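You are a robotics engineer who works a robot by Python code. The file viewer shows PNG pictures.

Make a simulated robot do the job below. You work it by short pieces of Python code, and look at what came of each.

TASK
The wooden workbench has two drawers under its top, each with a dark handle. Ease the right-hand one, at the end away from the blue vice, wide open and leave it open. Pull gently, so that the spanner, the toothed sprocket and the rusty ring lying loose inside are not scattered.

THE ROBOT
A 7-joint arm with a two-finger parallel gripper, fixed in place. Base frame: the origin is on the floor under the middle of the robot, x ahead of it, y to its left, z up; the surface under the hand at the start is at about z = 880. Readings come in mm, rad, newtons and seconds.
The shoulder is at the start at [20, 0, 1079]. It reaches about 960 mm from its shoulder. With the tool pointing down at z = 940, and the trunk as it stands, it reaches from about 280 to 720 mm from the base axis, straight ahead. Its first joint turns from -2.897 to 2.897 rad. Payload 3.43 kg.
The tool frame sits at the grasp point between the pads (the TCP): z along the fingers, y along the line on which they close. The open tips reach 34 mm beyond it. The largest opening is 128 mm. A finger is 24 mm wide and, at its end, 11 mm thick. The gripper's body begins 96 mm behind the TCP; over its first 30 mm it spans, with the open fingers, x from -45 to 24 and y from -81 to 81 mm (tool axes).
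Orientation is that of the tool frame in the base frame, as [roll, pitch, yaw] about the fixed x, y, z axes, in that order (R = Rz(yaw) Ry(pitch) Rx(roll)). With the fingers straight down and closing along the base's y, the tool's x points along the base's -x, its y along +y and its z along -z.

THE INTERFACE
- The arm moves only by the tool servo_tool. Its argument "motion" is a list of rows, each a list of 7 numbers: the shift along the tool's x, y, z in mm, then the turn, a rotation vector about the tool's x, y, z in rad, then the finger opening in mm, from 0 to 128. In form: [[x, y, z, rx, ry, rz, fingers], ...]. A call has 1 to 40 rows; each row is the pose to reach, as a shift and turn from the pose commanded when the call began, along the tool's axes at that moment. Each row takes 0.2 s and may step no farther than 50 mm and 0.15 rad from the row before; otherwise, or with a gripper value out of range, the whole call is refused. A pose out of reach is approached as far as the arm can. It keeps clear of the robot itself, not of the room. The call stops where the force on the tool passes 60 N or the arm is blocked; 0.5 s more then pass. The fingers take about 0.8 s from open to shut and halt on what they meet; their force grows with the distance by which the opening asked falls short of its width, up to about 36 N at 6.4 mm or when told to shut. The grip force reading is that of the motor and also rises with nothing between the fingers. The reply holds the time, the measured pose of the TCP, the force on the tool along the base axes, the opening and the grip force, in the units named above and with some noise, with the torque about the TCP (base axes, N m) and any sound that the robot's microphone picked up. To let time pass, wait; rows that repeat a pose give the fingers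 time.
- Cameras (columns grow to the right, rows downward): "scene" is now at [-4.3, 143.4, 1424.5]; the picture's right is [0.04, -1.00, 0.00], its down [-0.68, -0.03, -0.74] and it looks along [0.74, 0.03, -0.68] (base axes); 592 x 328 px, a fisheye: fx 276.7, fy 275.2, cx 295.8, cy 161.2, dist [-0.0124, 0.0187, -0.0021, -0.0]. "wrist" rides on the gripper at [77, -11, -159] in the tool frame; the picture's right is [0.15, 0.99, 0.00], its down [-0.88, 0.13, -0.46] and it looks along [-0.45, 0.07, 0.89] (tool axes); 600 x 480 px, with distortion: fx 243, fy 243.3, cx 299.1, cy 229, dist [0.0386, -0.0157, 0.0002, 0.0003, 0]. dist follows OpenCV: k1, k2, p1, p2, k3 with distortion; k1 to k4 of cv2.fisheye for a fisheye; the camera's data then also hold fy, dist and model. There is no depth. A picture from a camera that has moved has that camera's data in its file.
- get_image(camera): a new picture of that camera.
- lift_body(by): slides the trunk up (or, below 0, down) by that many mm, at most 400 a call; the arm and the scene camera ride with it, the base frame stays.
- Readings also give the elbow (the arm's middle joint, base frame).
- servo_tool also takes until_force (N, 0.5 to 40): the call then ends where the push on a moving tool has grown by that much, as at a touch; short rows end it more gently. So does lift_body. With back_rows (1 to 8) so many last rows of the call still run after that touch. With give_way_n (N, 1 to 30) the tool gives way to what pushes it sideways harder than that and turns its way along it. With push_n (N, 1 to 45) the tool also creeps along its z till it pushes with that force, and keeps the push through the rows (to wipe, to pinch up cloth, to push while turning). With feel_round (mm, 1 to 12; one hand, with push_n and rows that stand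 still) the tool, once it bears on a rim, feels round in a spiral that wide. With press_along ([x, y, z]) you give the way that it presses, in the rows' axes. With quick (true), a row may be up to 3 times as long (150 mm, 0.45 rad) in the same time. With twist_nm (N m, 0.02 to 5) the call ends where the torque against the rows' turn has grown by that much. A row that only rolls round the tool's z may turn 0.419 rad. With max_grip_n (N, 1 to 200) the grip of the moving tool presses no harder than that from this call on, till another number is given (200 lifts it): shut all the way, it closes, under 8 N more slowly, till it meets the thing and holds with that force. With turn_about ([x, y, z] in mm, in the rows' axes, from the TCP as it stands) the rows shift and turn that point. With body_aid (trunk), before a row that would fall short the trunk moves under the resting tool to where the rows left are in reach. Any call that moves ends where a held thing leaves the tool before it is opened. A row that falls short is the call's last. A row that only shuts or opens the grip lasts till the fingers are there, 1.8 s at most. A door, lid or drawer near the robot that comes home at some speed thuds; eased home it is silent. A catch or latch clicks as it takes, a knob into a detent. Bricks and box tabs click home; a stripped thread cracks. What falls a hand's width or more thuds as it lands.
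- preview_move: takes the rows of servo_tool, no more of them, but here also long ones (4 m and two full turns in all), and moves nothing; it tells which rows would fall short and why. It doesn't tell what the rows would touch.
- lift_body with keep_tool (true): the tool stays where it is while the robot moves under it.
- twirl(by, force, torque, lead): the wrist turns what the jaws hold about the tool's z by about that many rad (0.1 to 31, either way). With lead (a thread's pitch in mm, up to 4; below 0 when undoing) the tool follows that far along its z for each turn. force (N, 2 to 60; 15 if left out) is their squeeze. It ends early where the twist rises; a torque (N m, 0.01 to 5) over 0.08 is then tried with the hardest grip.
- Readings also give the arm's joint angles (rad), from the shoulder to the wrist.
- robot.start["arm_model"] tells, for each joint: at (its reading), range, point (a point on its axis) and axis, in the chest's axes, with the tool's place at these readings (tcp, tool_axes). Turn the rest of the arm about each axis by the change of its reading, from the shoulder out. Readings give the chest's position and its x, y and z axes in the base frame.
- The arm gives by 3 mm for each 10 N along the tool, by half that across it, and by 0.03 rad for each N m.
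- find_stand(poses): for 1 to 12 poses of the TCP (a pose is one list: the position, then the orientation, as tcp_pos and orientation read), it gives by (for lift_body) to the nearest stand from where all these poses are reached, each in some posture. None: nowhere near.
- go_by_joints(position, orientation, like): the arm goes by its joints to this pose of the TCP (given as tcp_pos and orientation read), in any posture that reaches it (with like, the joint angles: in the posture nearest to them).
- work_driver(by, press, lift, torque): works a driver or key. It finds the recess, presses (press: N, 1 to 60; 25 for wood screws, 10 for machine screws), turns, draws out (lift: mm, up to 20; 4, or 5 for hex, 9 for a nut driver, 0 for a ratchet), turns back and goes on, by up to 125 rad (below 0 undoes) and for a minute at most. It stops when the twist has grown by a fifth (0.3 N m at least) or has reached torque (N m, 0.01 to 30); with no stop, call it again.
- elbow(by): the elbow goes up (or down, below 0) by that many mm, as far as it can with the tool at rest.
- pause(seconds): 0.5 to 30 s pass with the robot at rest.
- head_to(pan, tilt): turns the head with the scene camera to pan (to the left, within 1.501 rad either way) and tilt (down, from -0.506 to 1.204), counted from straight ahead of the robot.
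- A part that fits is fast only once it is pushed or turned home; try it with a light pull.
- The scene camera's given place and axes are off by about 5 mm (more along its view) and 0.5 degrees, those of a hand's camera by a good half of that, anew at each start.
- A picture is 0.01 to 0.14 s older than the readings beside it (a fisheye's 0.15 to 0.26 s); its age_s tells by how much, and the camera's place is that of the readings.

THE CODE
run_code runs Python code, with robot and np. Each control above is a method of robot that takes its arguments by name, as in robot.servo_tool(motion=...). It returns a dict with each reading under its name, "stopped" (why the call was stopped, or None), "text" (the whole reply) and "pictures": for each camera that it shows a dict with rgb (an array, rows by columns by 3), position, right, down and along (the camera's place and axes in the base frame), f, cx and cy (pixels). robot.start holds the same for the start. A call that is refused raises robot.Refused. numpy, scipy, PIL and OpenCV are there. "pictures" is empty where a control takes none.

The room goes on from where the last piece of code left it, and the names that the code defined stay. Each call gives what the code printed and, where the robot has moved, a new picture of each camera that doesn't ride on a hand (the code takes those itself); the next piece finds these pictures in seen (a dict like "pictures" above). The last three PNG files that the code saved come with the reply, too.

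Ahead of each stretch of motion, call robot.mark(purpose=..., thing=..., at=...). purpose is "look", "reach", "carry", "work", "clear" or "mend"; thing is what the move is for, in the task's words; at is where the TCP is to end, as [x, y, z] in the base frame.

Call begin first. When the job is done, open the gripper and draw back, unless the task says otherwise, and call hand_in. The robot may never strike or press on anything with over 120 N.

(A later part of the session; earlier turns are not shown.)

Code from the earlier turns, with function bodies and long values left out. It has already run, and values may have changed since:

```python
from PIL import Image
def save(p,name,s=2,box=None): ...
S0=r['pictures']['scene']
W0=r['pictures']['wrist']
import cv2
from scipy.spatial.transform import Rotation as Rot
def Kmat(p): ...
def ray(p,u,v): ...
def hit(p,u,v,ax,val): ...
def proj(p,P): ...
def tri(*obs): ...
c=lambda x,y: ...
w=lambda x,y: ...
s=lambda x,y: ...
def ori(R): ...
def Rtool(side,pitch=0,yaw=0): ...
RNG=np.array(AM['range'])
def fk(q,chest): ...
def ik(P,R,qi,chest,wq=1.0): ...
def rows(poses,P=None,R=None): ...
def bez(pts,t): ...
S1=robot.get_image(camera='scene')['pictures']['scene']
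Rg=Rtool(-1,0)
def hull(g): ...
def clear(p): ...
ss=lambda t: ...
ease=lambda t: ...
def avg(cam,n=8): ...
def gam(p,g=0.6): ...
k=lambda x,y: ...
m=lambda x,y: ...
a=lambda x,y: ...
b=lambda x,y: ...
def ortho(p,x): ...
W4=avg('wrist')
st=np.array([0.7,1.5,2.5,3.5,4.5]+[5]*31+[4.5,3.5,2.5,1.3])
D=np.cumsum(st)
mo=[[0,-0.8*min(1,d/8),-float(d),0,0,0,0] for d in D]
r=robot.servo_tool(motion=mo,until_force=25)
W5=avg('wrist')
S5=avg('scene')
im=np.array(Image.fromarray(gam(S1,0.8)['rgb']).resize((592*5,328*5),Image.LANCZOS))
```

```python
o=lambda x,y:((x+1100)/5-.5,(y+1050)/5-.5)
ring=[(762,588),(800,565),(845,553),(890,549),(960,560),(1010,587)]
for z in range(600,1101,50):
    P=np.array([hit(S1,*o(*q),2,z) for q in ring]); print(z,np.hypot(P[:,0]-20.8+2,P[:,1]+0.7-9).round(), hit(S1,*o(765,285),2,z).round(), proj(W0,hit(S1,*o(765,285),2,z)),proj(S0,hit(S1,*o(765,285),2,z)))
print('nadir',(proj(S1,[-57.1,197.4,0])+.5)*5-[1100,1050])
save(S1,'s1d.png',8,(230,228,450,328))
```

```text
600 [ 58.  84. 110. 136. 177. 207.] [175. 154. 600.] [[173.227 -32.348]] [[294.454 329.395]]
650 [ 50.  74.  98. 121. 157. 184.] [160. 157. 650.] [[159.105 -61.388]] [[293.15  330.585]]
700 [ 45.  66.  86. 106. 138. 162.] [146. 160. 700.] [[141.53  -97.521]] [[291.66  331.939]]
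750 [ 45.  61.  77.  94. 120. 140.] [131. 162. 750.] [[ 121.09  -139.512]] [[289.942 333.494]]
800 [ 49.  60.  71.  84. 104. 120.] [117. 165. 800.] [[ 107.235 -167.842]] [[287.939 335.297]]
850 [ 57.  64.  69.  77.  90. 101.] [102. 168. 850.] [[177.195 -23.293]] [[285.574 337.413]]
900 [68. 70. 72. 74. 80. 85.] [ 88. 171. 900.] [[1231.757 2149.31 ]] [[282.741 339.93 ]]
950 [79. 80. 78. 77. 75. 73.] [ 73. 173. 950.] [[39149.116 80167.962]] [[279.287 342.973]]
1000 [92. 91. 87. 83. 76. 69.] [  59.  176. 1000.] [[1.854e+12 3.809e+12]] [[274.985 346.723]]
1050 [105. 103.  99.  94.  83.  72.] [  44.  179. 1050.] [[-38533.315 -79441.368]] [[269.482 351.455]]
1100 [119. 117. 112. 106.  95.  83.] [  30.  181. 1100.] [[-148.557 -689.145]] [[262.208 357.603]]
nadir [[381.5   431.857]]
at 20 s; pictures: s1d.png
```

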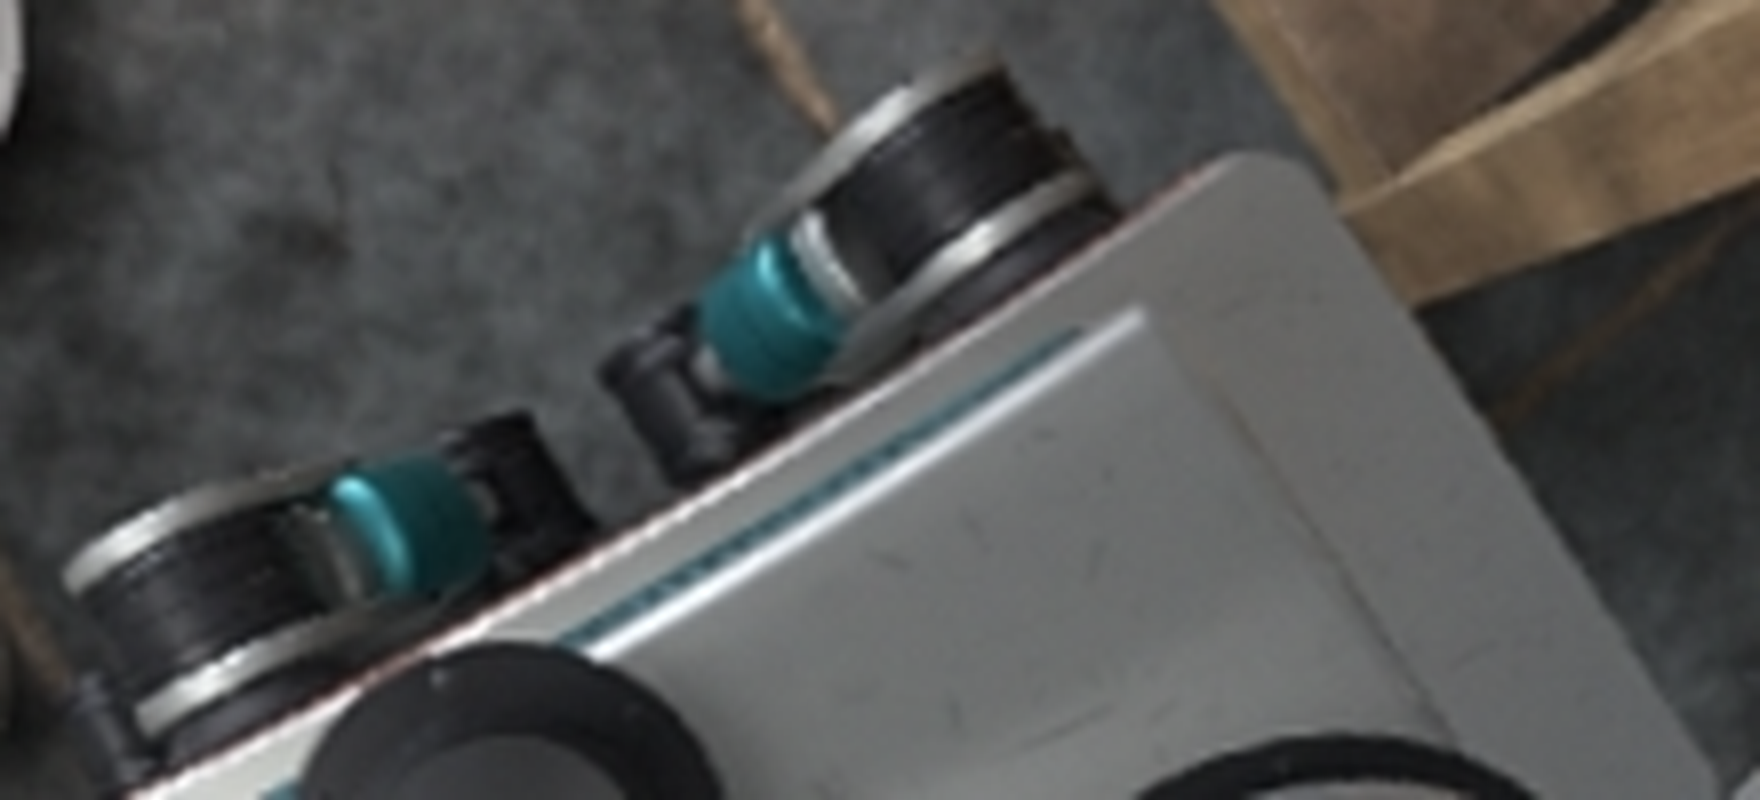

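```python
robot.mark(purpose='look',thing="gap between the right-hand drawer and the robot's body",at=[223.9,428.7,769.3])
r=robot.head_to(pan=0.2,tilt=1.2); print(r['text'])
S6=avg('scene'); save(gam(S6,0.8),'s6.png',3); print({k:v for k,v in S6.items() if k!='rgb'})
```

```text
clock: 21.4
tcp_pos: [223.5, 428.7, 769.3]
orientation: [-1.566, 0.001, -1.571]
force: [5.0, 2.2, 3.3]
torque: [-0.12, -0.21, 0.03]
finger_gap: 33.5
gripper_force: 36.2
joint angles: [-1.789, 1.384, -0.117, 1.665, -1.365, 1.482, 1.456]
elbow: [-52.0, 352.7, 1112.1]
trunk travel left (down, up): [-143.0, 181.0]
chest position: [0.7, 0.8, 1078.7]
chest axes: [[1.0, 0.0, -0.0002], [0.0, 1.0, 0.0001], [0.0002, -0.0001, 1.0]]
head pan, tilt: [0.201, 1.201]
{'position': array([ -33.8,  151.3, 1390.7]), 'right': array([ 0.2 , -0.98, -0.  ]), 'down': array([-0.914, -0.186, -0.361]), 'along': array([ 0.354,  0.072, -0.933]), 'f': 276.7, 'cx': 295.8, 'cy': 161.2, 'fy': 275.2, 'dist': array([-0.012,  0.019, -0.002, -0.   ]), 'model': 'fisheye', 'age_s': 0.227}
at 21 s; pictures: scene, s6.png
```

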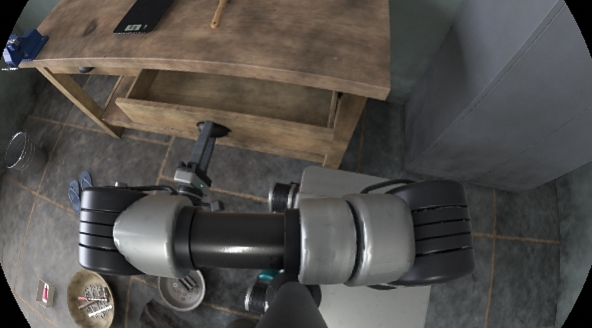

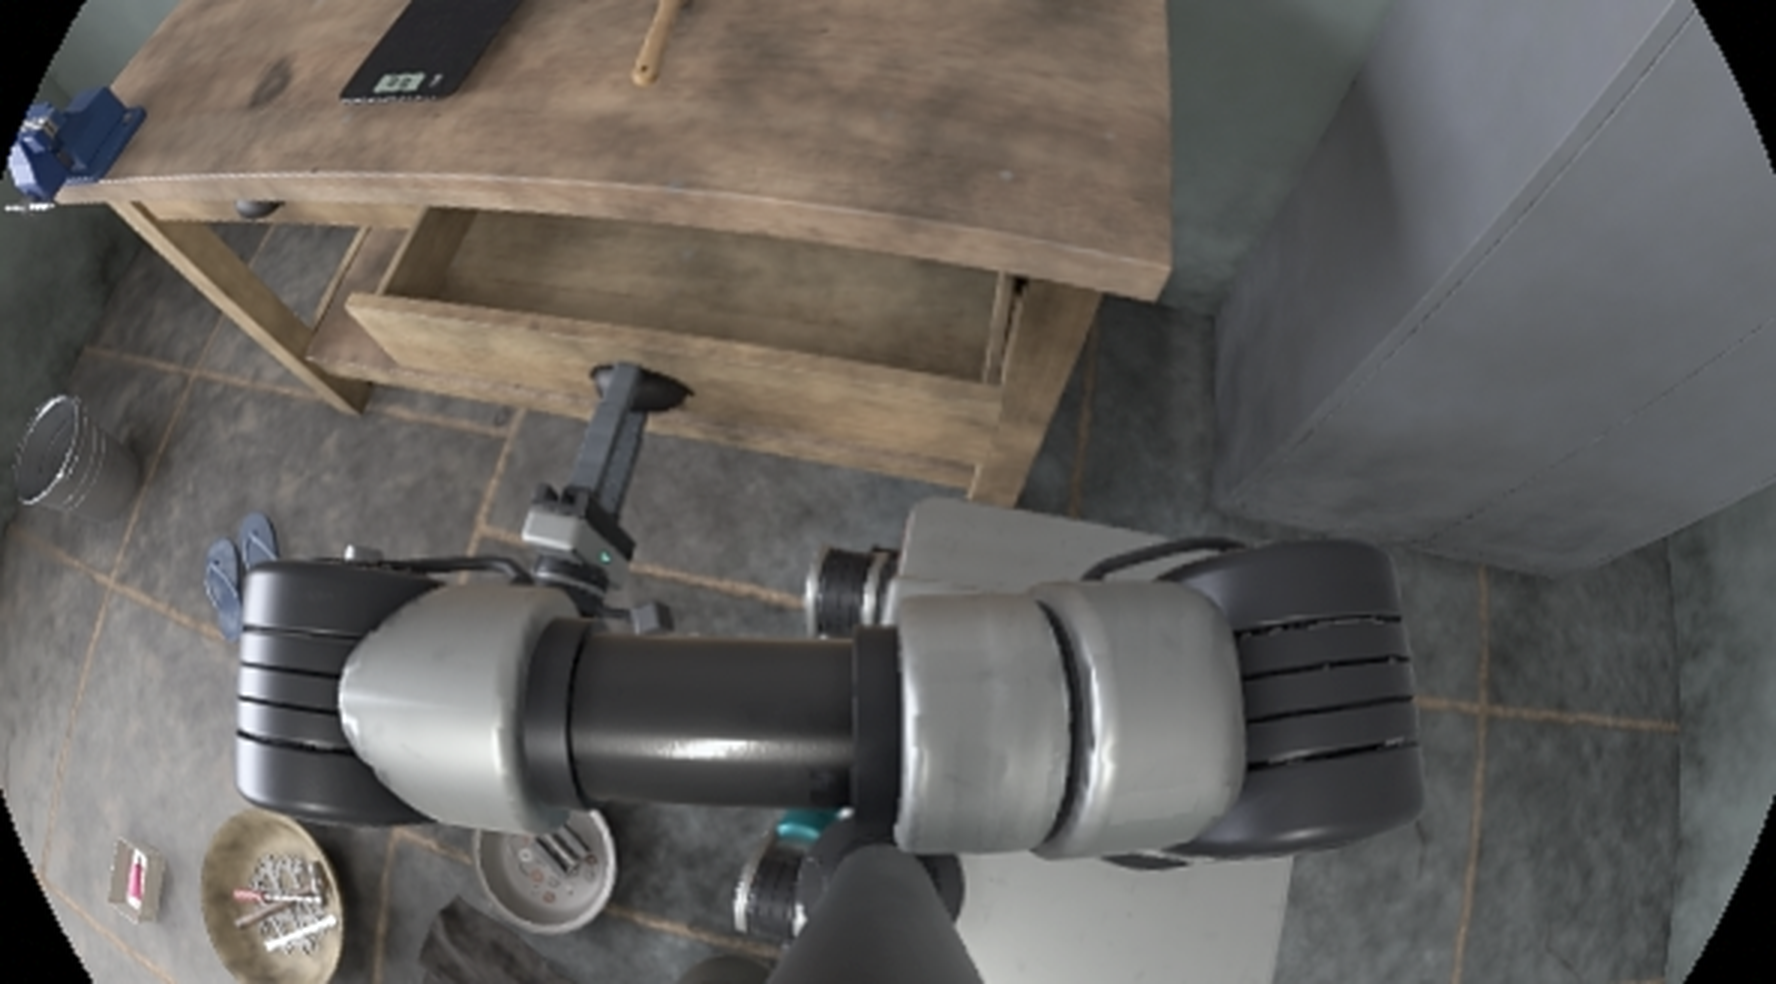

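```python
def stretch(p,lo,hi):
    q=dict(p);q['rgb']=(np.clip((p['rgb'].astype(float)-lo)/(hi-lo),0,1)*255).astype(np.uint8);return q
save(stretch(S6,60,190),'s6c.png',16,(265,155,345,215))
save(stretch(S5,60,190),'s5c.png',16,(330,230,410,290))
```

```text
at 21 s; pictures: s6c.png, s5c.png
```

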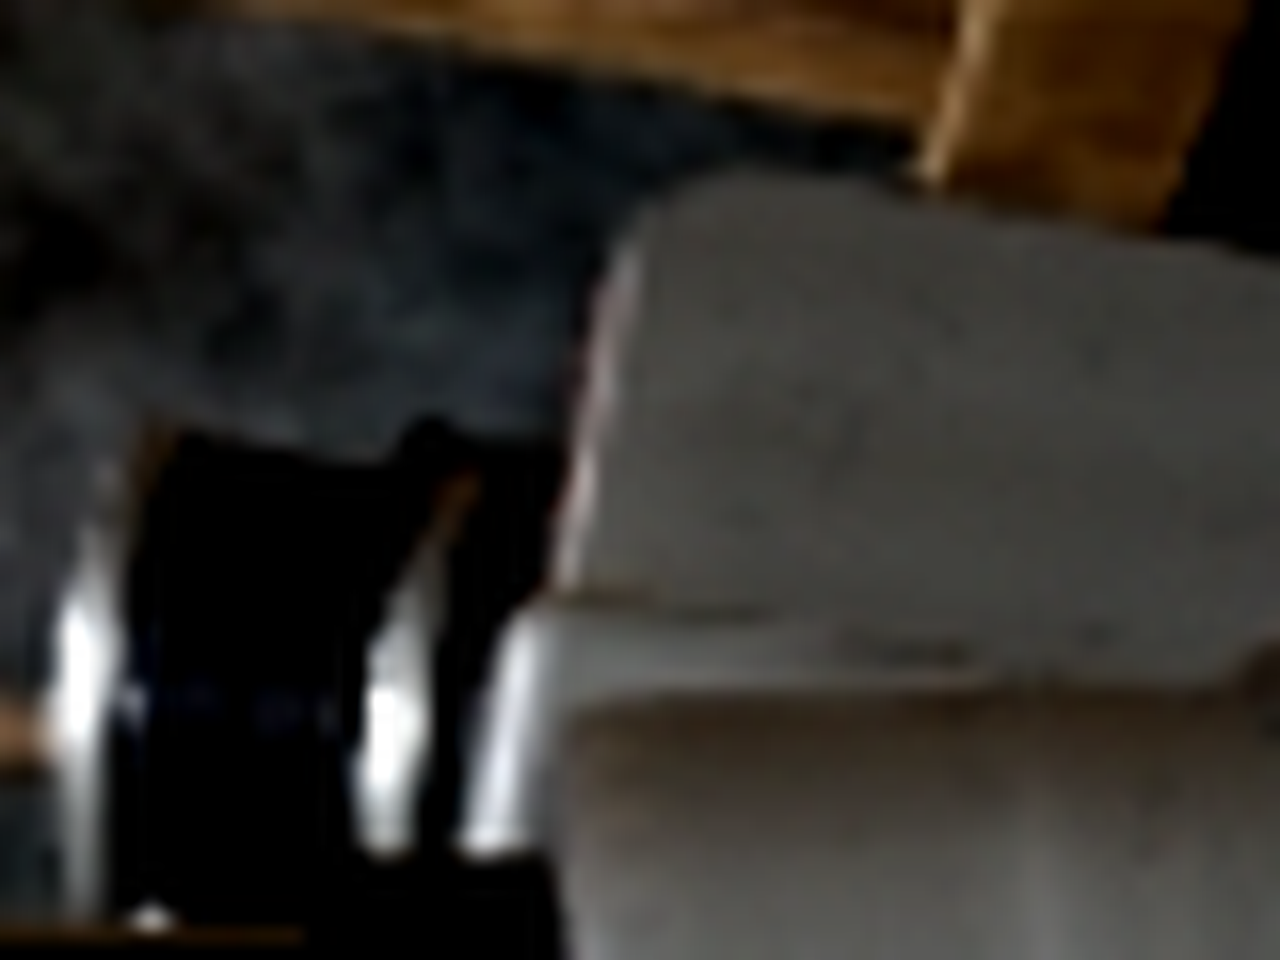

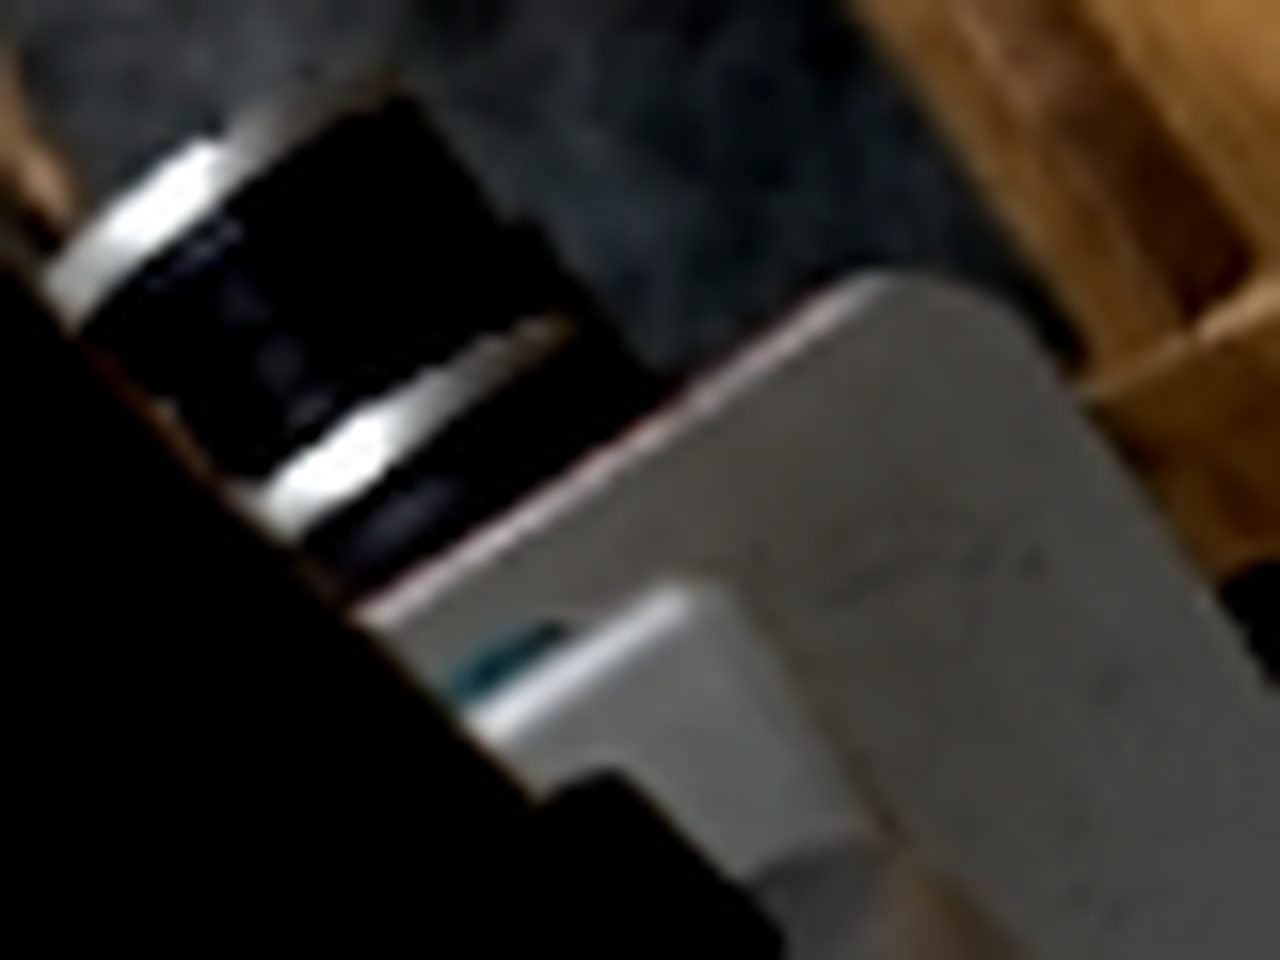

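```python
f6=lambda x,y:(x/16+265-.5,y/16+155-.5); f5=lambda x,y:(x/16+330-.5,y/16+230-.5)
print('case',tri((S6,*f6(525,612)),(S5,*f5(690,590))))
print('body',tri((S6,*f6(670,190)),(S5,*f5(935,275))))
t3=lambda x,y:(x/3-.5,y/3-.5); g5=lambda x,y:(x/4+220-.5,y/4+30-.5)
print('bench corner',tri((S6,*t3(1171,268)),(S5,*g5(1141,870))))
print('drawer top right',hit(S6,*t3(1000,400),2,824),hit(S5,*g5(860,858),2,824),'left',hit(S6,*t3(348,305),2,824))
print('mast',[hit(S6,*t3(*q),2,900) for q in [(803,880),(965,890),(850,822)]])
print('visible floor of drawer',hit(S6,*t3(800,345),2,725),hit(S6,*t3(800,240),2,725))
```

```text
case (array([ 84.287, 172.38 , 920.776]), [2.3, 2.3])
body (array([263.923, 177.663, 569.274]), [3.1, 3.1])
bench corner (array([377.602,  11.181, 887.89 ]), [1.3, 1.3])
drawer top right [267.457 125.345 824.   ] [261.204 122.946 824.   ] left [261.457 749.749 824.   ]
mast [array([-97.532, 188.8  , 900.   ]), array([-84.717,  96.367, 900.   ]), array([-57.37 , 169.438, 900.   ])]
visible floor of drawer [340.392 312.31  725.   ] [462.528 344.132 725.   ]
at 21 s; pictures: none, as the robot has not moved
```

```python
robot.mark(purpose='work',thing='right-hand drawer',at=[76,428,769])
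st=np.array([0.7,1.5,2.5,3.5,4.5]+[5]*25+[4,3,2,1.3]);D=np.cumsum(st);print(D[-1])
mo=[[0,0,-float(d),0,0,0,0] for d in D]
r=robot.servo_tool(motion=mo,until_force=10); print(r['text'])
W7=avg('wrist'); save(gam(W7),'w7c.png',6,(220,110,400,290))
S7=avg('scene'); save(gam(S7,0.8),'s7.png',5,(80,40,420,260))
```

```text
148.0
clock: 28.7
tcp_pos: [75.6, 428.8, 769.1]
orientation: [-1.565, 0.001, -1.574]
force: [6.3, 0.5, 3.2]
torque: [-0.15, -0.38, 0.02]
finger_gap: 33.3
gripper_force: 35.7
joint angles: [-1.765, 1.433, 0.291, 1.527, -1.382, 1.899, 1.447]
elbow: [-57.9, 355.1, 1089.3]
joints allow a turn about the tool's z of: [0.349, -4.363]
trunk travel left (down, up): [-143.0, 181.0]
chest position: [0.7, 0.1, 1075.4]
chest axes: [[1.0, 0.0, -0.0002], [0.0, 1.0, 0.0001], [0.0002, -0.0001, 1.0]]
head pan, tilt: [0.201, 1.201]
at 29 s; pictures: scene, w7c.png, s7.png
```

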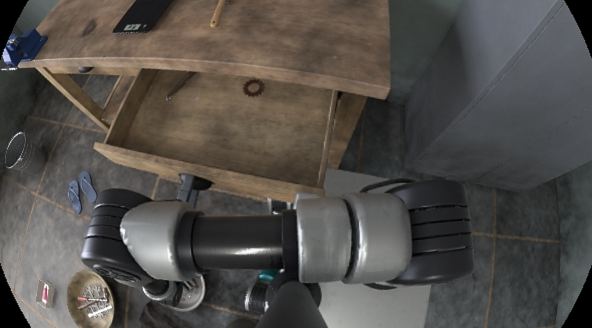

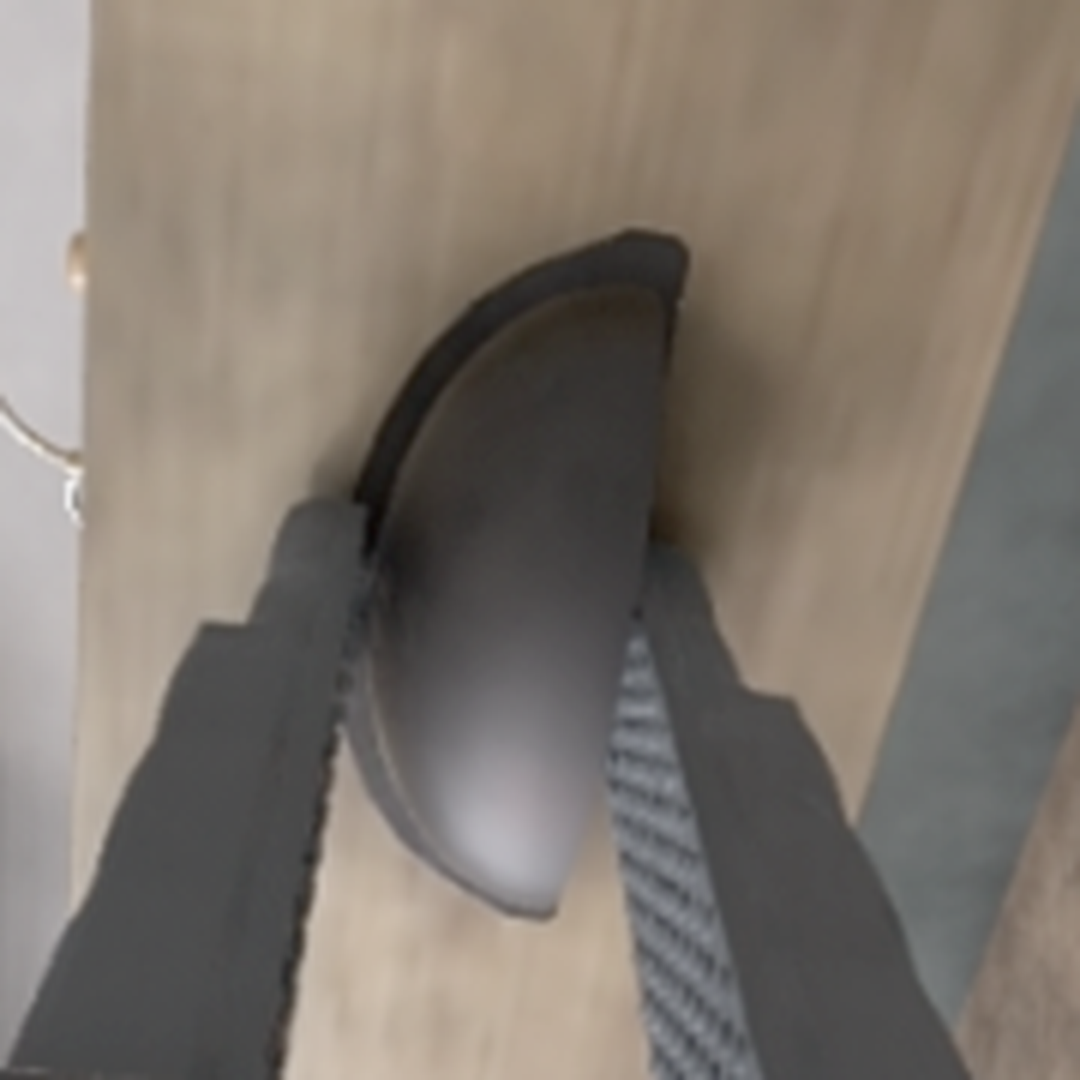

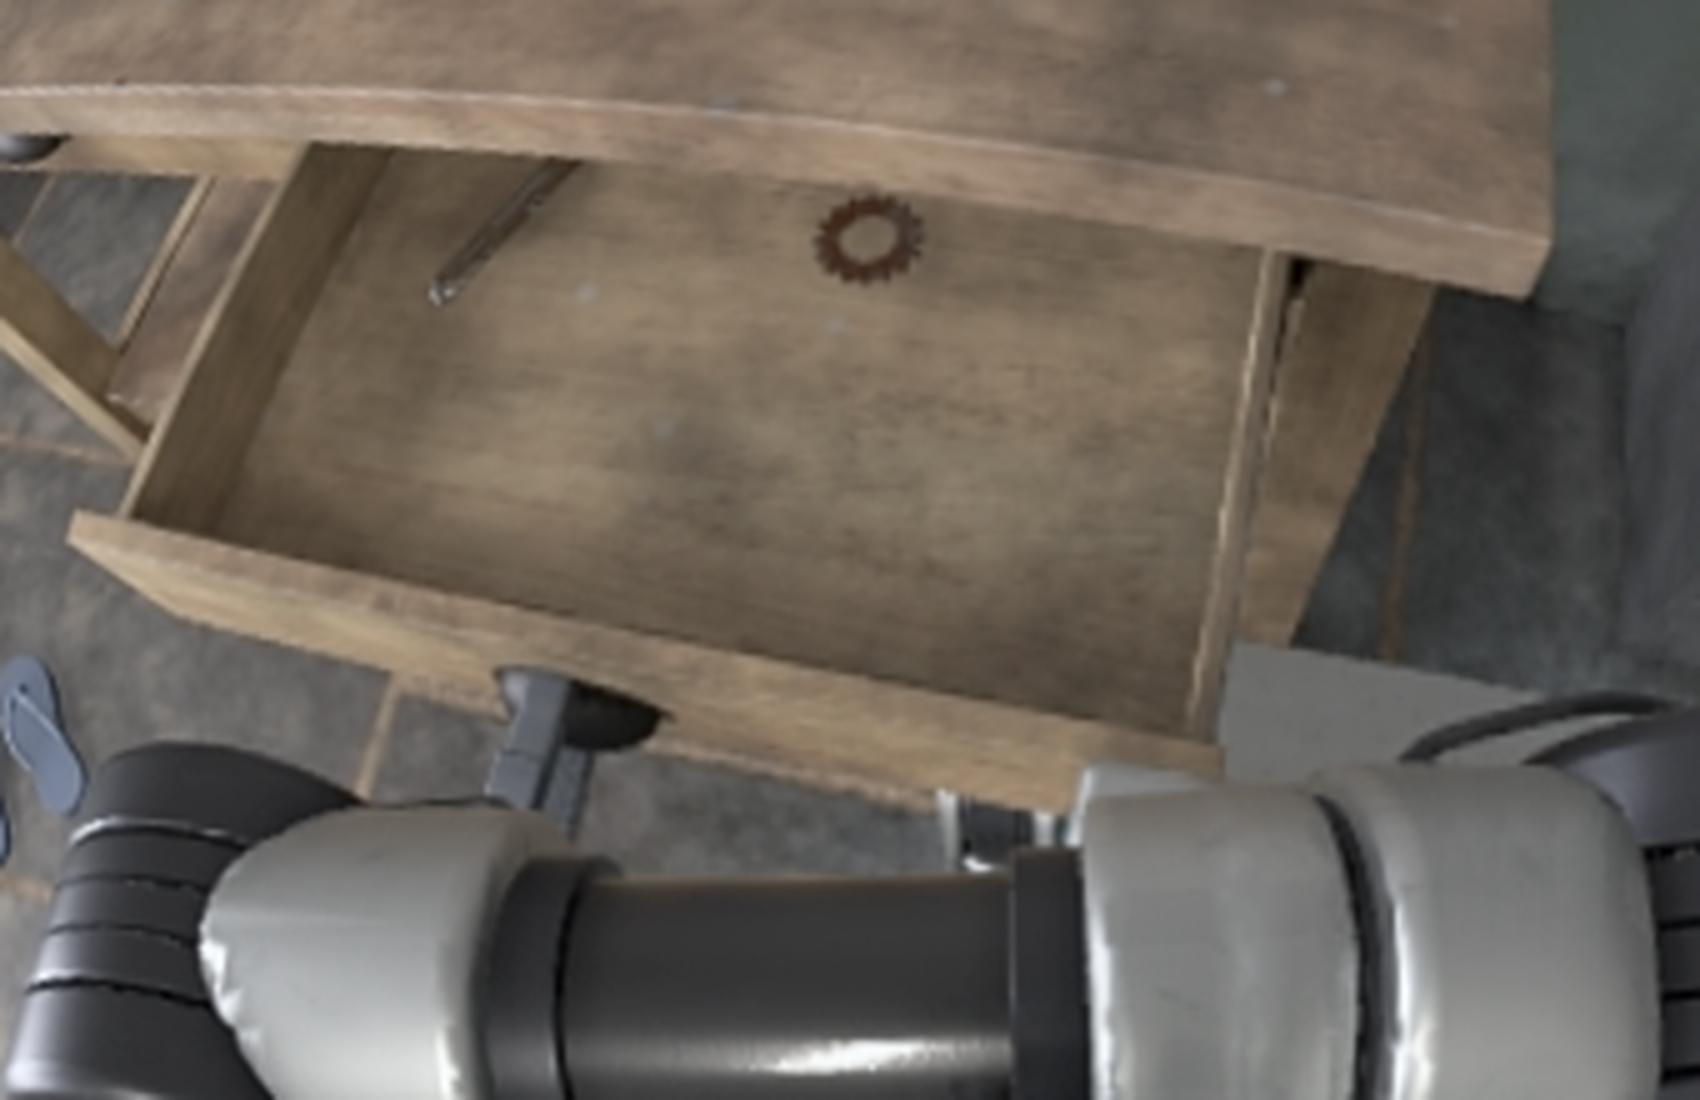

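```python
cmdP=np.array([73.8,428.3,768.5]);cmdR=Rg.copy()
Ry_=Rtool(-1,0,-np.pi/2)
for z in (890,860,830,800,770,740,710,680):
    ps=[([150,450,770],Rg,0),([150,400,z],Rtool(-1,0,-0.8),0),([50,320,z],Ry_,0)]+[([50,y,z],Ry_,0) for y in range(280,59,-10)]
    t=robot.preview_move(motion=rows(ps))['text']
    import re
    mm=re.search(r'\(row (\d+): ([^;]*); short by ([\d.]+)',t)
    print(z,(ps[int(mm.group(1))-1][0],mm.group(2),mm.group(3)) if mm else t)
```

```text
890 ([50, 320, 890], "the arm would meet the robot's body", '99.0')
860 ([50, 320, 860], "the arm would meet the robot's body", '94.0')
830 ([50, 320, 830], "the arm would meet the robot's body", '91.0')
800 ([50, 320, 800], "the arm would meet the robot's body", '91.0')
770 ([50, 320, 770], "the arm would meet the robot's body", '95.0')
740 ([50, 320, 740], "the arm would meet the robot's body", '102.0')
710 ([50, 320, 710], "the arm would meet the robot's body", '112.0')
680 ([50, 320, 680], 'joint 6 at its end (1 is at the shoulder)', '125.0')
at 29 s; pictures: scene
```

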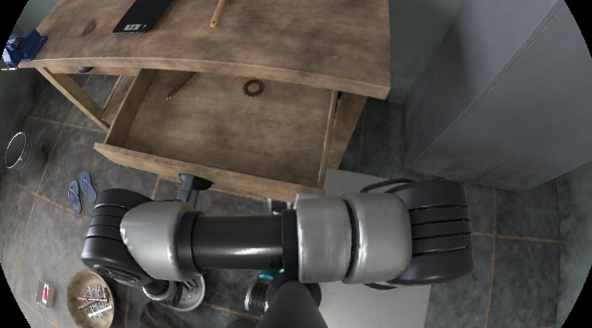

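```python
import time
def fs(p,R):
    t=robot.find_stand(poses=[[float(v) for v in p]+[float(v) for v in ori(R)]])['text']
    return t.split(':')[-1].strip()
t0=time.time()
for yaw in (-np.pi/2,-2.2,np.pi):
  for side in (1,-1):
    for pitch in (0,-0.3):
      R=Rtool(side,pitch,yaw)
      print(round(yaw,2),side,pitch,[fs(np.array([90,170,z])-R[:,2]*(34+40),R) for z in (880,770)])
print(time.time()-t0)
```

```text
-1.57 1 0 ['0.0', '-100.0']
-1.57 1 -0.3 ['0.0', '0.0']
-1.57 -1 0 ['0.0', '-100.0']
-1.57 -1 -0.3 ['0.0', '0.0']
-2.2 1 0 ['0.0', '-100.0']
-2.2 1 -0.3 ['0.0', '0.0']
-2.2 -1 0 ['0.0', '-100.0']
-2.2 -1 -0.3 ['0.0', '0.0']
3.14 1 0 ['0.0', '0.0']
3.14 1 -0.3 ['0.0', '0.0']
3.14 -1 0 ['0.0', '0.0']
3.14 -1 -0.3 ['0.0', '0.0']
3.0680229663848877
at 29 s; pictures: scene
```

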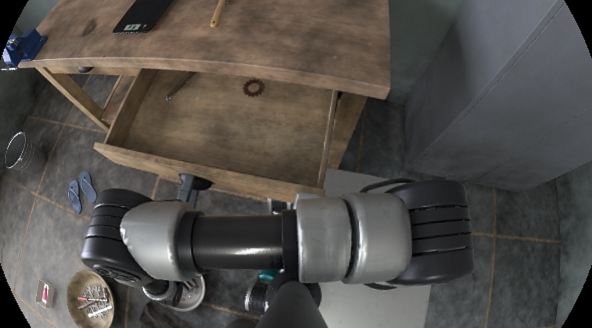

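```python
t0=time.time()
R=Rtool(1,0,np.pi)
xs=(130,110,100,90,80,70,50,30,0)
print('tip x',xs)
for y in (140,0):
  for z in (890,850,820,790,760,730,700):
    print(y,z,[fs([x+34,y,z],R) for x in xs])
print(time.time()-t0)
```

```text
tip x (130, 110, 100, 90, 80, 70, 50, 30, 0)
140 890 ['0.0', '0.0', '0.0', '-100.0', '-100.0', '-100.0', '-100.0', '-100.0', '-100.0']
140 850 ['0.0', '0.0', '0.0', '100.0', '100.0', '100.0', '100.0', '100.0', '100.0']
140 820 ['0.0', '0.0', '0.0', '100.0', '100.0', '100.0', '100.0', '100.0', '100.0']
140 790 ['0.0', '0.0', '0.0', '0.0', '0.0', '0.0', '0.0', '0.0', '0.0']
140 760 ['0.0', '0.0', '0.0', '0.0', '0.0', '0.0', '0.0', '0.0', '0.0']
140 730 ['0.0', '0.0', '0.0', '0.0', '0.0', '0.0', '0.0', '0.0', '0.0']
140 700 ['0.0', '0.0', '0.0', '0.0', '0.0', '0.0', '0.0', '0.0', '0.0']
0 890 ['0.0', '0.0', '0.0', '100.0', '100.0', '100.0', '100.0', '100.0', 'None']
0 850 ['0.0', '0.0', '0.0', '100.0', '100.0', '100.0', '100.0', '100.0', 'None']
0 820 ['0.0', '0.0', '0.0', '100.0', '100.0', '100.0', '100.0', '100.0', 'None']
0 790 ['0.0', '0.0', '0.0', '0.0', '0.0', '0.0', '0.0', '0.0', 'None']
0 760 ['0.0', '0.0', '0.0', '0.0', '0.0', '0.0', '0.0', '0.0', 'None']
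0 730 ['0.0', '0.0', '0.0', '0.0', '0.0', '0.0', '0.0', '0.0', 'None']
0 700 ['0.0', '0.0', '0.0', '0.0', '0.0', '0.0', '0.0', '0.0', 'None']
16.345049381256104
at 29 s; pictures: scene
```

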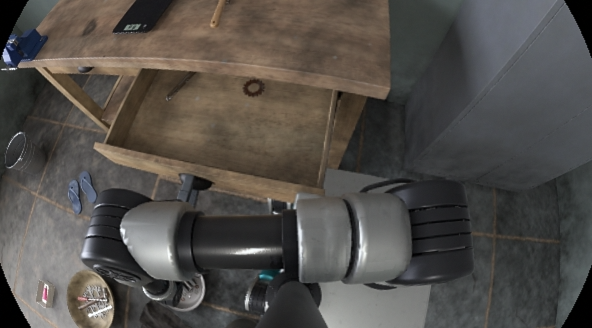

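```python
z_=np.array([-1.,0,0]);x_=np.array([0,0,-1.]);Rh=np.stack([x_,np.cross(z_,x_),z_],1)
x_=np.array([0,0,1.]);Rh2=np.stack([x_,np.cross(z_,x_),z_],1)
zs=(845,840,835,830,825,820,815,810,805,800,790)
print(zs)
print([fs([50+34,140,z],Rh) for z in zs])
print([fs([50+34,140,z],Rh2) for z in zs])
print([fs([75+34,140,z],R) for z in zs])
print('front',[(x,fs([x+34,140,870],R)) for x in (100,98,96,94,92,90)])
print('low',[(z,fs([60+34,140,z],Rh2)) for z in (700,680,660,640,620,600)])
print('deep',[(x,fs([x+34,120,760],Rh2)) for x in (0,-20,-40,-60,-80)])
h7=lambda x,y:(x/5+80-.5,y/5+40-.5)
print('drawer top z',hit(W7,*b(84,300),0,110.5),hit(W7,*b(75,850),0,110.5))
print('sprocket',hit(S7,*h7(868,238),2,727),'spanner',hit(S7,*h7(440,295),2,727),hit(S7,*h7(568,160),2,727))
print(robot.preview_move(motion=[[0,0,-d,0,0,0,0] for d in range(10,151,10)])['text'])
```

```text
(845, 840, 835, 830, 825, 820, 815, 810, 805, 800, 790)
code25:6: UserWarning: Gimbal lock detected. Setting third angle to zero since it is not possible to uniquely determine all angles.
  print([fs([50+34,140,z],Rh) for z in zs])
['-100.0', '-100.0', '100.0', '100.0', '100.0', '0.0', '0.0', '0.0', '0.0', '0.0', '0.0']
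code25:7: UserWarning: Gimbal lock detected. Setting third angle to zero since it is not possible to uniquely determine all angles.
  print([fs([50+34,140,z],Rh2) for z in zs])
['-100.0', '-100.0', '100.0', '100.0', '100.0', '0.0', '0.0', '0.0', '0.0', '0.0', '0.0']
['100.0', '100.0', '100.0', '100.0', '100.0', '100.0', '100.0', '100.0', '0.0', '0.0', '0.0']
front [(100, '0.0'), (98, '0.0'), (96, '0.0'), (94, '-100.0'), (92, '-100.0'), (90, '-100.0')]
code25:10: UserWarning: Gimbal lock detected. Setting third angle to zero since it is not possible to uniquely determine all angles.
  print('low',[(z,fs([60+34,140,z],Rh2)) for z in (700,680,660,640,620,600)])
low [(700, '0.0'), (680, '0.0'), (660, '0.0'), (640, '0.0'), (620, '-100.0'), (600, '-100.0')]
code25:11: UserWarning: Gimbal lock detected. Setting third angle to zero since it is not possible to uniquely determine all angles.
  print('deep',[(x,fs([x+34,120,760],Rh2)) for x in (0,-20,-40,-60,-80)])
deep [(0, '0.0'), (-20, '0.0'), (-40, '0.0'), (-60, '0.0'), (-80, '0.0')]
drawer top z [110.5   396.643 827.49 ] [110.5   482.825 826.866]
sprocket [423.361 373.655 727.   ] spanner [343.429 637.043 727.   ] [457.256 591.045 727.   ]
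would fall short: row 5, 6, 7, 8, 9, 10, 11, 12, 13, 14, 15 (row 5: the arm would meet the robot's body; short by 7.0 mm and 0.0 rad; the last pose is in reach with the trunk moved by -100.0 mm; with body_aid the robot looks for a place from which the rows are in reach)
at 29 s; pictures: scene
```

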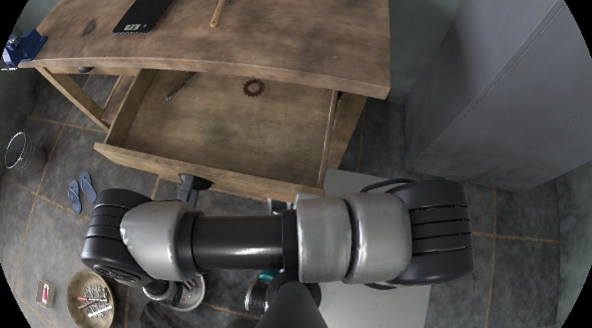

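```python
def limit(ps):
    t=robot.preview_move(motion=rows(ps))['text']
    mm=re.search(r'\(row (\d+): ([^;]*); short by ([\d.]+)',t)
    return (np.round(ps[int(mm.group(1))-1][0]),mm.group(2),mm.group(3)) if mm else t
for pitch,yaw in [(0,0),(-0.1,0),(-0.2,0),(-0.4,0),(0,-0.15),(0,-0.3),(0,0.15),(0,0.3),(0,.6)]:
    R=Rtool(-1,pitch,yaw)
    ps=[(np.array([x,428.3,768.5])-34*R[:,2],R,0) for x in range(108,-120,-10)]
    print(pitch,yaw,limit(ps))
from scipy.optimize import minimize
qn=np.array([-1.765,1.433,0.291,1.527,-1.382,1.899,1.447])
def minx(dz,pitch,yaw,q1min=-1.79,y=428.3,z=768.5):
    R=Rtool(-1,pitch,yaw);ch=[0.7,0,1075.4+dz]
    def tip(q):
        p,r,_=fk(q,ch);return p+34*r[:,2],r
    def con(q):
        p,r=tip(q);return np.r_[(p[1:]-[y,z])/100,Rot.from_matrix(r@R.T).as_rotvec()]
    B=[tuple(v) for v in RNG];B[0]=(q1min,0)
    s_=minimize(lambda q:tip(q)[0][0]/100,qn,bounds=B,constraints={'type':'eq','fun':con},method='SLSQP')
    return round(s_.fun*100),s_.x
for a_ in [(0,0,0),(15,0,0),(-10,0,0),(0,-0.1,0),(0,-0.2,0),(0,0,.3),(0,0,-.3)]: print(a_,minx(*a_))
```

```text
0 0 (array([ 24., 428., 768.]), "the arm would meet the robot's body", '6.0')
-0.1 0 (array([ -6., 428., 772.]), "the arm would meet the robot's body", '7.0')
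-0.2 0 (array([-45., 428., 775.]), "the arm would meet the robot's body", '8.0')
-0.4 0 (array([-93., 428., 782.]), "the arm would meet the robot's body", '10.0')
0 -0.15 (array([ 34., 433., 768.]), "the arm would meet the robot's body", '7.0')
0 -0.3 (array([ 46., 438., 768.]), "the arm would meet the robot's body", '11.0')
0 0.15 (array([ 14., 423., 768.]), "the arm would meet the robot's body", '8.0')
0 0.3 (array([ 16., 418., 768.]), "the arm would meet the robot's body", '4.0')
0 0.6 (array([ 20., 409., 768.]), "the arm would meet the robot's body", '7.0')
(0, 0, 0) (60, array([-1.79 ,  1.48 ,  0.399,  1.439, -1.391,  2.007,  1.433]))
(15, 0, 0) (60, array([-1.79 ,  1.521,  0.402,  1.401, -1.407,  2.007,  1.432]))
(-10, 0, 0) (59, array([-1.79 ,  1.453,  0.398,  1.463, -1.38 ,  2.007,  1.432]))
(0, -0.1, 0) (25, array([-1.79 ,  1.453,  0.494,  1.436, -1.381,  2.007,  1.429]))
(0, -0.2, 0) (-10, array([-1.79 ,  1.436,  0.589,  1.422, -1.374,  2.007,  1.425]))
(0, 0, 0.3) (47, array([-1.79 ,  1.452,  0.44 ,  1.701, -1.599,  2.007,  1.559]))
(0, 0, -0.3) (87, array([-1.79 ,  1.524,  0.264,  1.169, -1.164,  2.007,  1.284]))
at 29 s; pictures: scene
```

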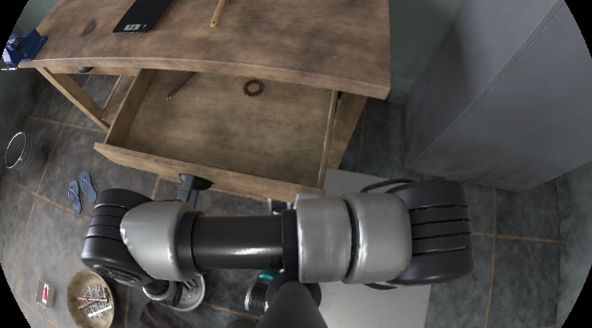

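```python
robot.mark(purpose='work',thing='right-hand drawer (make room for it under the chest)',at=[75.6,428.8,769.1])
r=robot.lift_body(by=30,keep_tool=True); print(r['text'])
W8=avg('wrist'); save(gam(W8),'w8c.png',6,(220,110,400,290))
```

```text
clock: 29.8
tcp_pos: [73.7, 428.3, 769.8]
orientation: [-1.562, 0.0, -1.576]
force: [5.5, -0.3, 5.7]
torque: [-0.11, -0.22, -0.08]
finger_gap: 33.3
gripper_force: 35.7
joint angles: [-1.775, 1.51, 0.283, 1.449, -1.393, 1.894, 1.445]
elbow: [-63.2, 350.7, 1092.7]
trunk travel left (down, up): [-169.0, 155.0]
chest position: [1.5, 0.1, 1102.7]
chest axes: [[1.0, 0.0, -0.0002], [0.0, 1.0, 0.0002], [0.0002, -0.0002, 1.0]]
head pan, tilt: [0.201, 1.201]
at 30 s; pictures: scene, w8c.png
```

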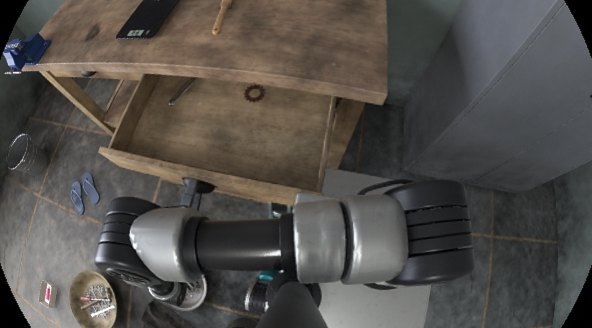

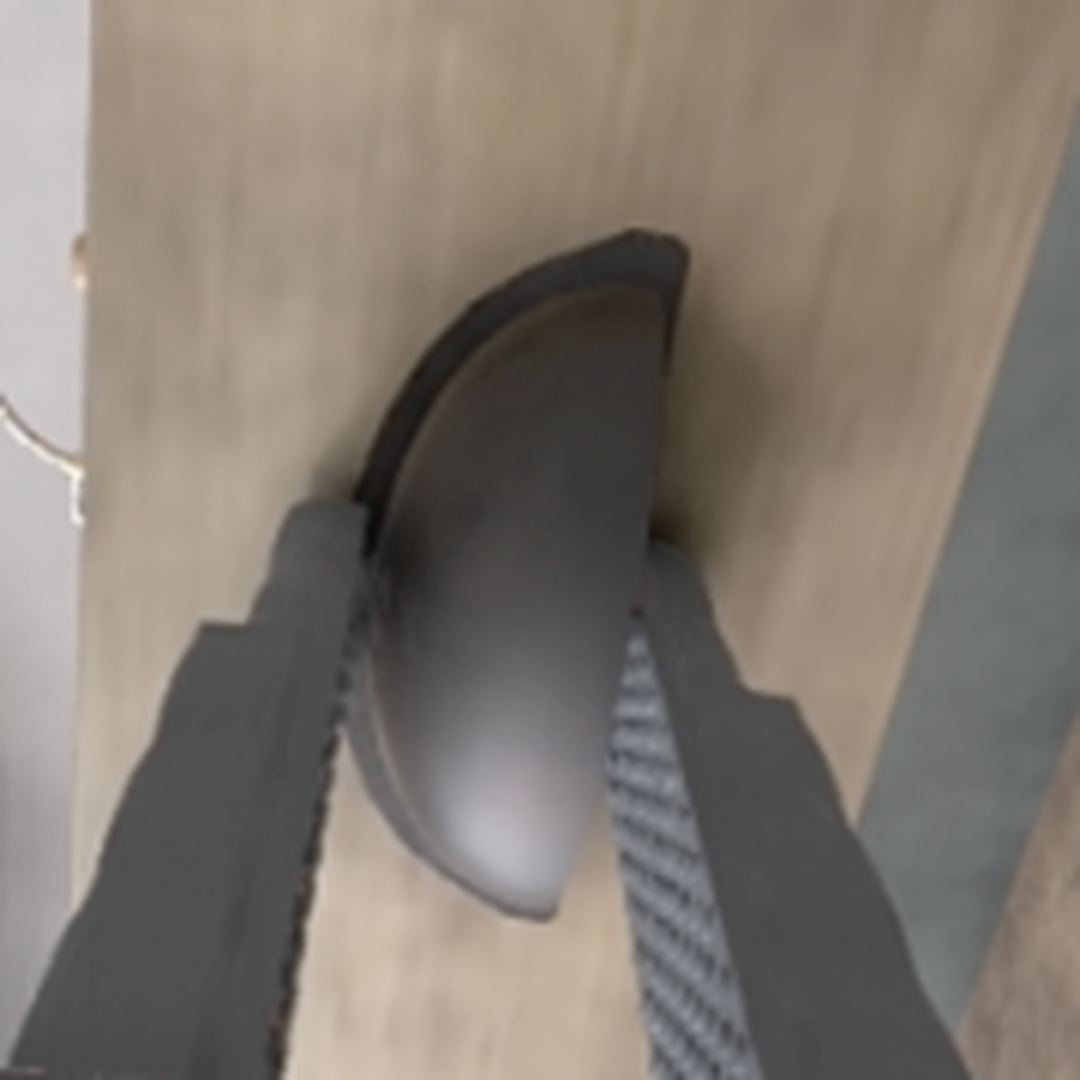

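```python
cmdP=np.array([72.0,428.3,768.8]);cmdR=Rg.copy()
A0=cmdP+Rg@np.array([0,-33.3/2,34])
st=np.array([0.7,1.5,2.5,3.3]+[3.6]*23+[3,2,1]);D=np.cumsum(st);print(D[-1])
ps=[]
for d in D:
    th=np.logaddexp(0,(d-30)/4)*4/340
    R=Rtool(-1,-th);gap=33.3*np.cos(th)+28*np.sin(th)
    ps.append((A0-[d,0,0]-R@np.array([0,-gap/2,34]),R,0))
pv=robot.preview_move(motion=rows(ps))['text'];print(pv)
if 'every row' in pv:
    robot.mark(purpose='work',thing='right-hand drawer',at=[float(v) for v in ps[-1][0]])
    r=robot.servo_tool(motion=rows(ps),until_force=9); print(r['text'])
    W9=avg('wrist'); save(gam(W9),'w9c.png',6,(220,110,400,290))
    S9=avg('scene'); save(gam(S9,0.8),'s9.png',5,(70,40,410,260))
```

```text
96.79999999999997
every row is in reach
clock: 34.5
tcp_pos: [14.4, 427.9, 770.6]
orientation: [-1.635, 0.001, -1.573]
force: [-0.2, -1.4, 0.7]
torque: [-0.05, 0.37, 0.05]
finger_gap: 33.6
gripper_force: 36.2
joint angles: [-1.778, 1.531, 0.447, 1.388, -1.417, 1.983, 1.436]
elbow: [-67.5, 348.6, 1087.0]
joints allow a turn about the tool's z of: [0.0, -4.363]
trunk travel left (down, up): [-170.0, 154.0]
chest position: [-0.1, 0.3, 1104.9]
chest axes: [[1.0, 0.0, 0.0], [0.0, 1.0, 0.0], [0.0, 0.0, 1.0]]
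head pan, tilt: [0.201, 1.201]
stopped in row 21: the force on the tool changed by as much as was asked; the commanded pose now lies on the row's line, as far along as the tool got
at 34 s; pictures: scene, w9c.png, s9.png
```

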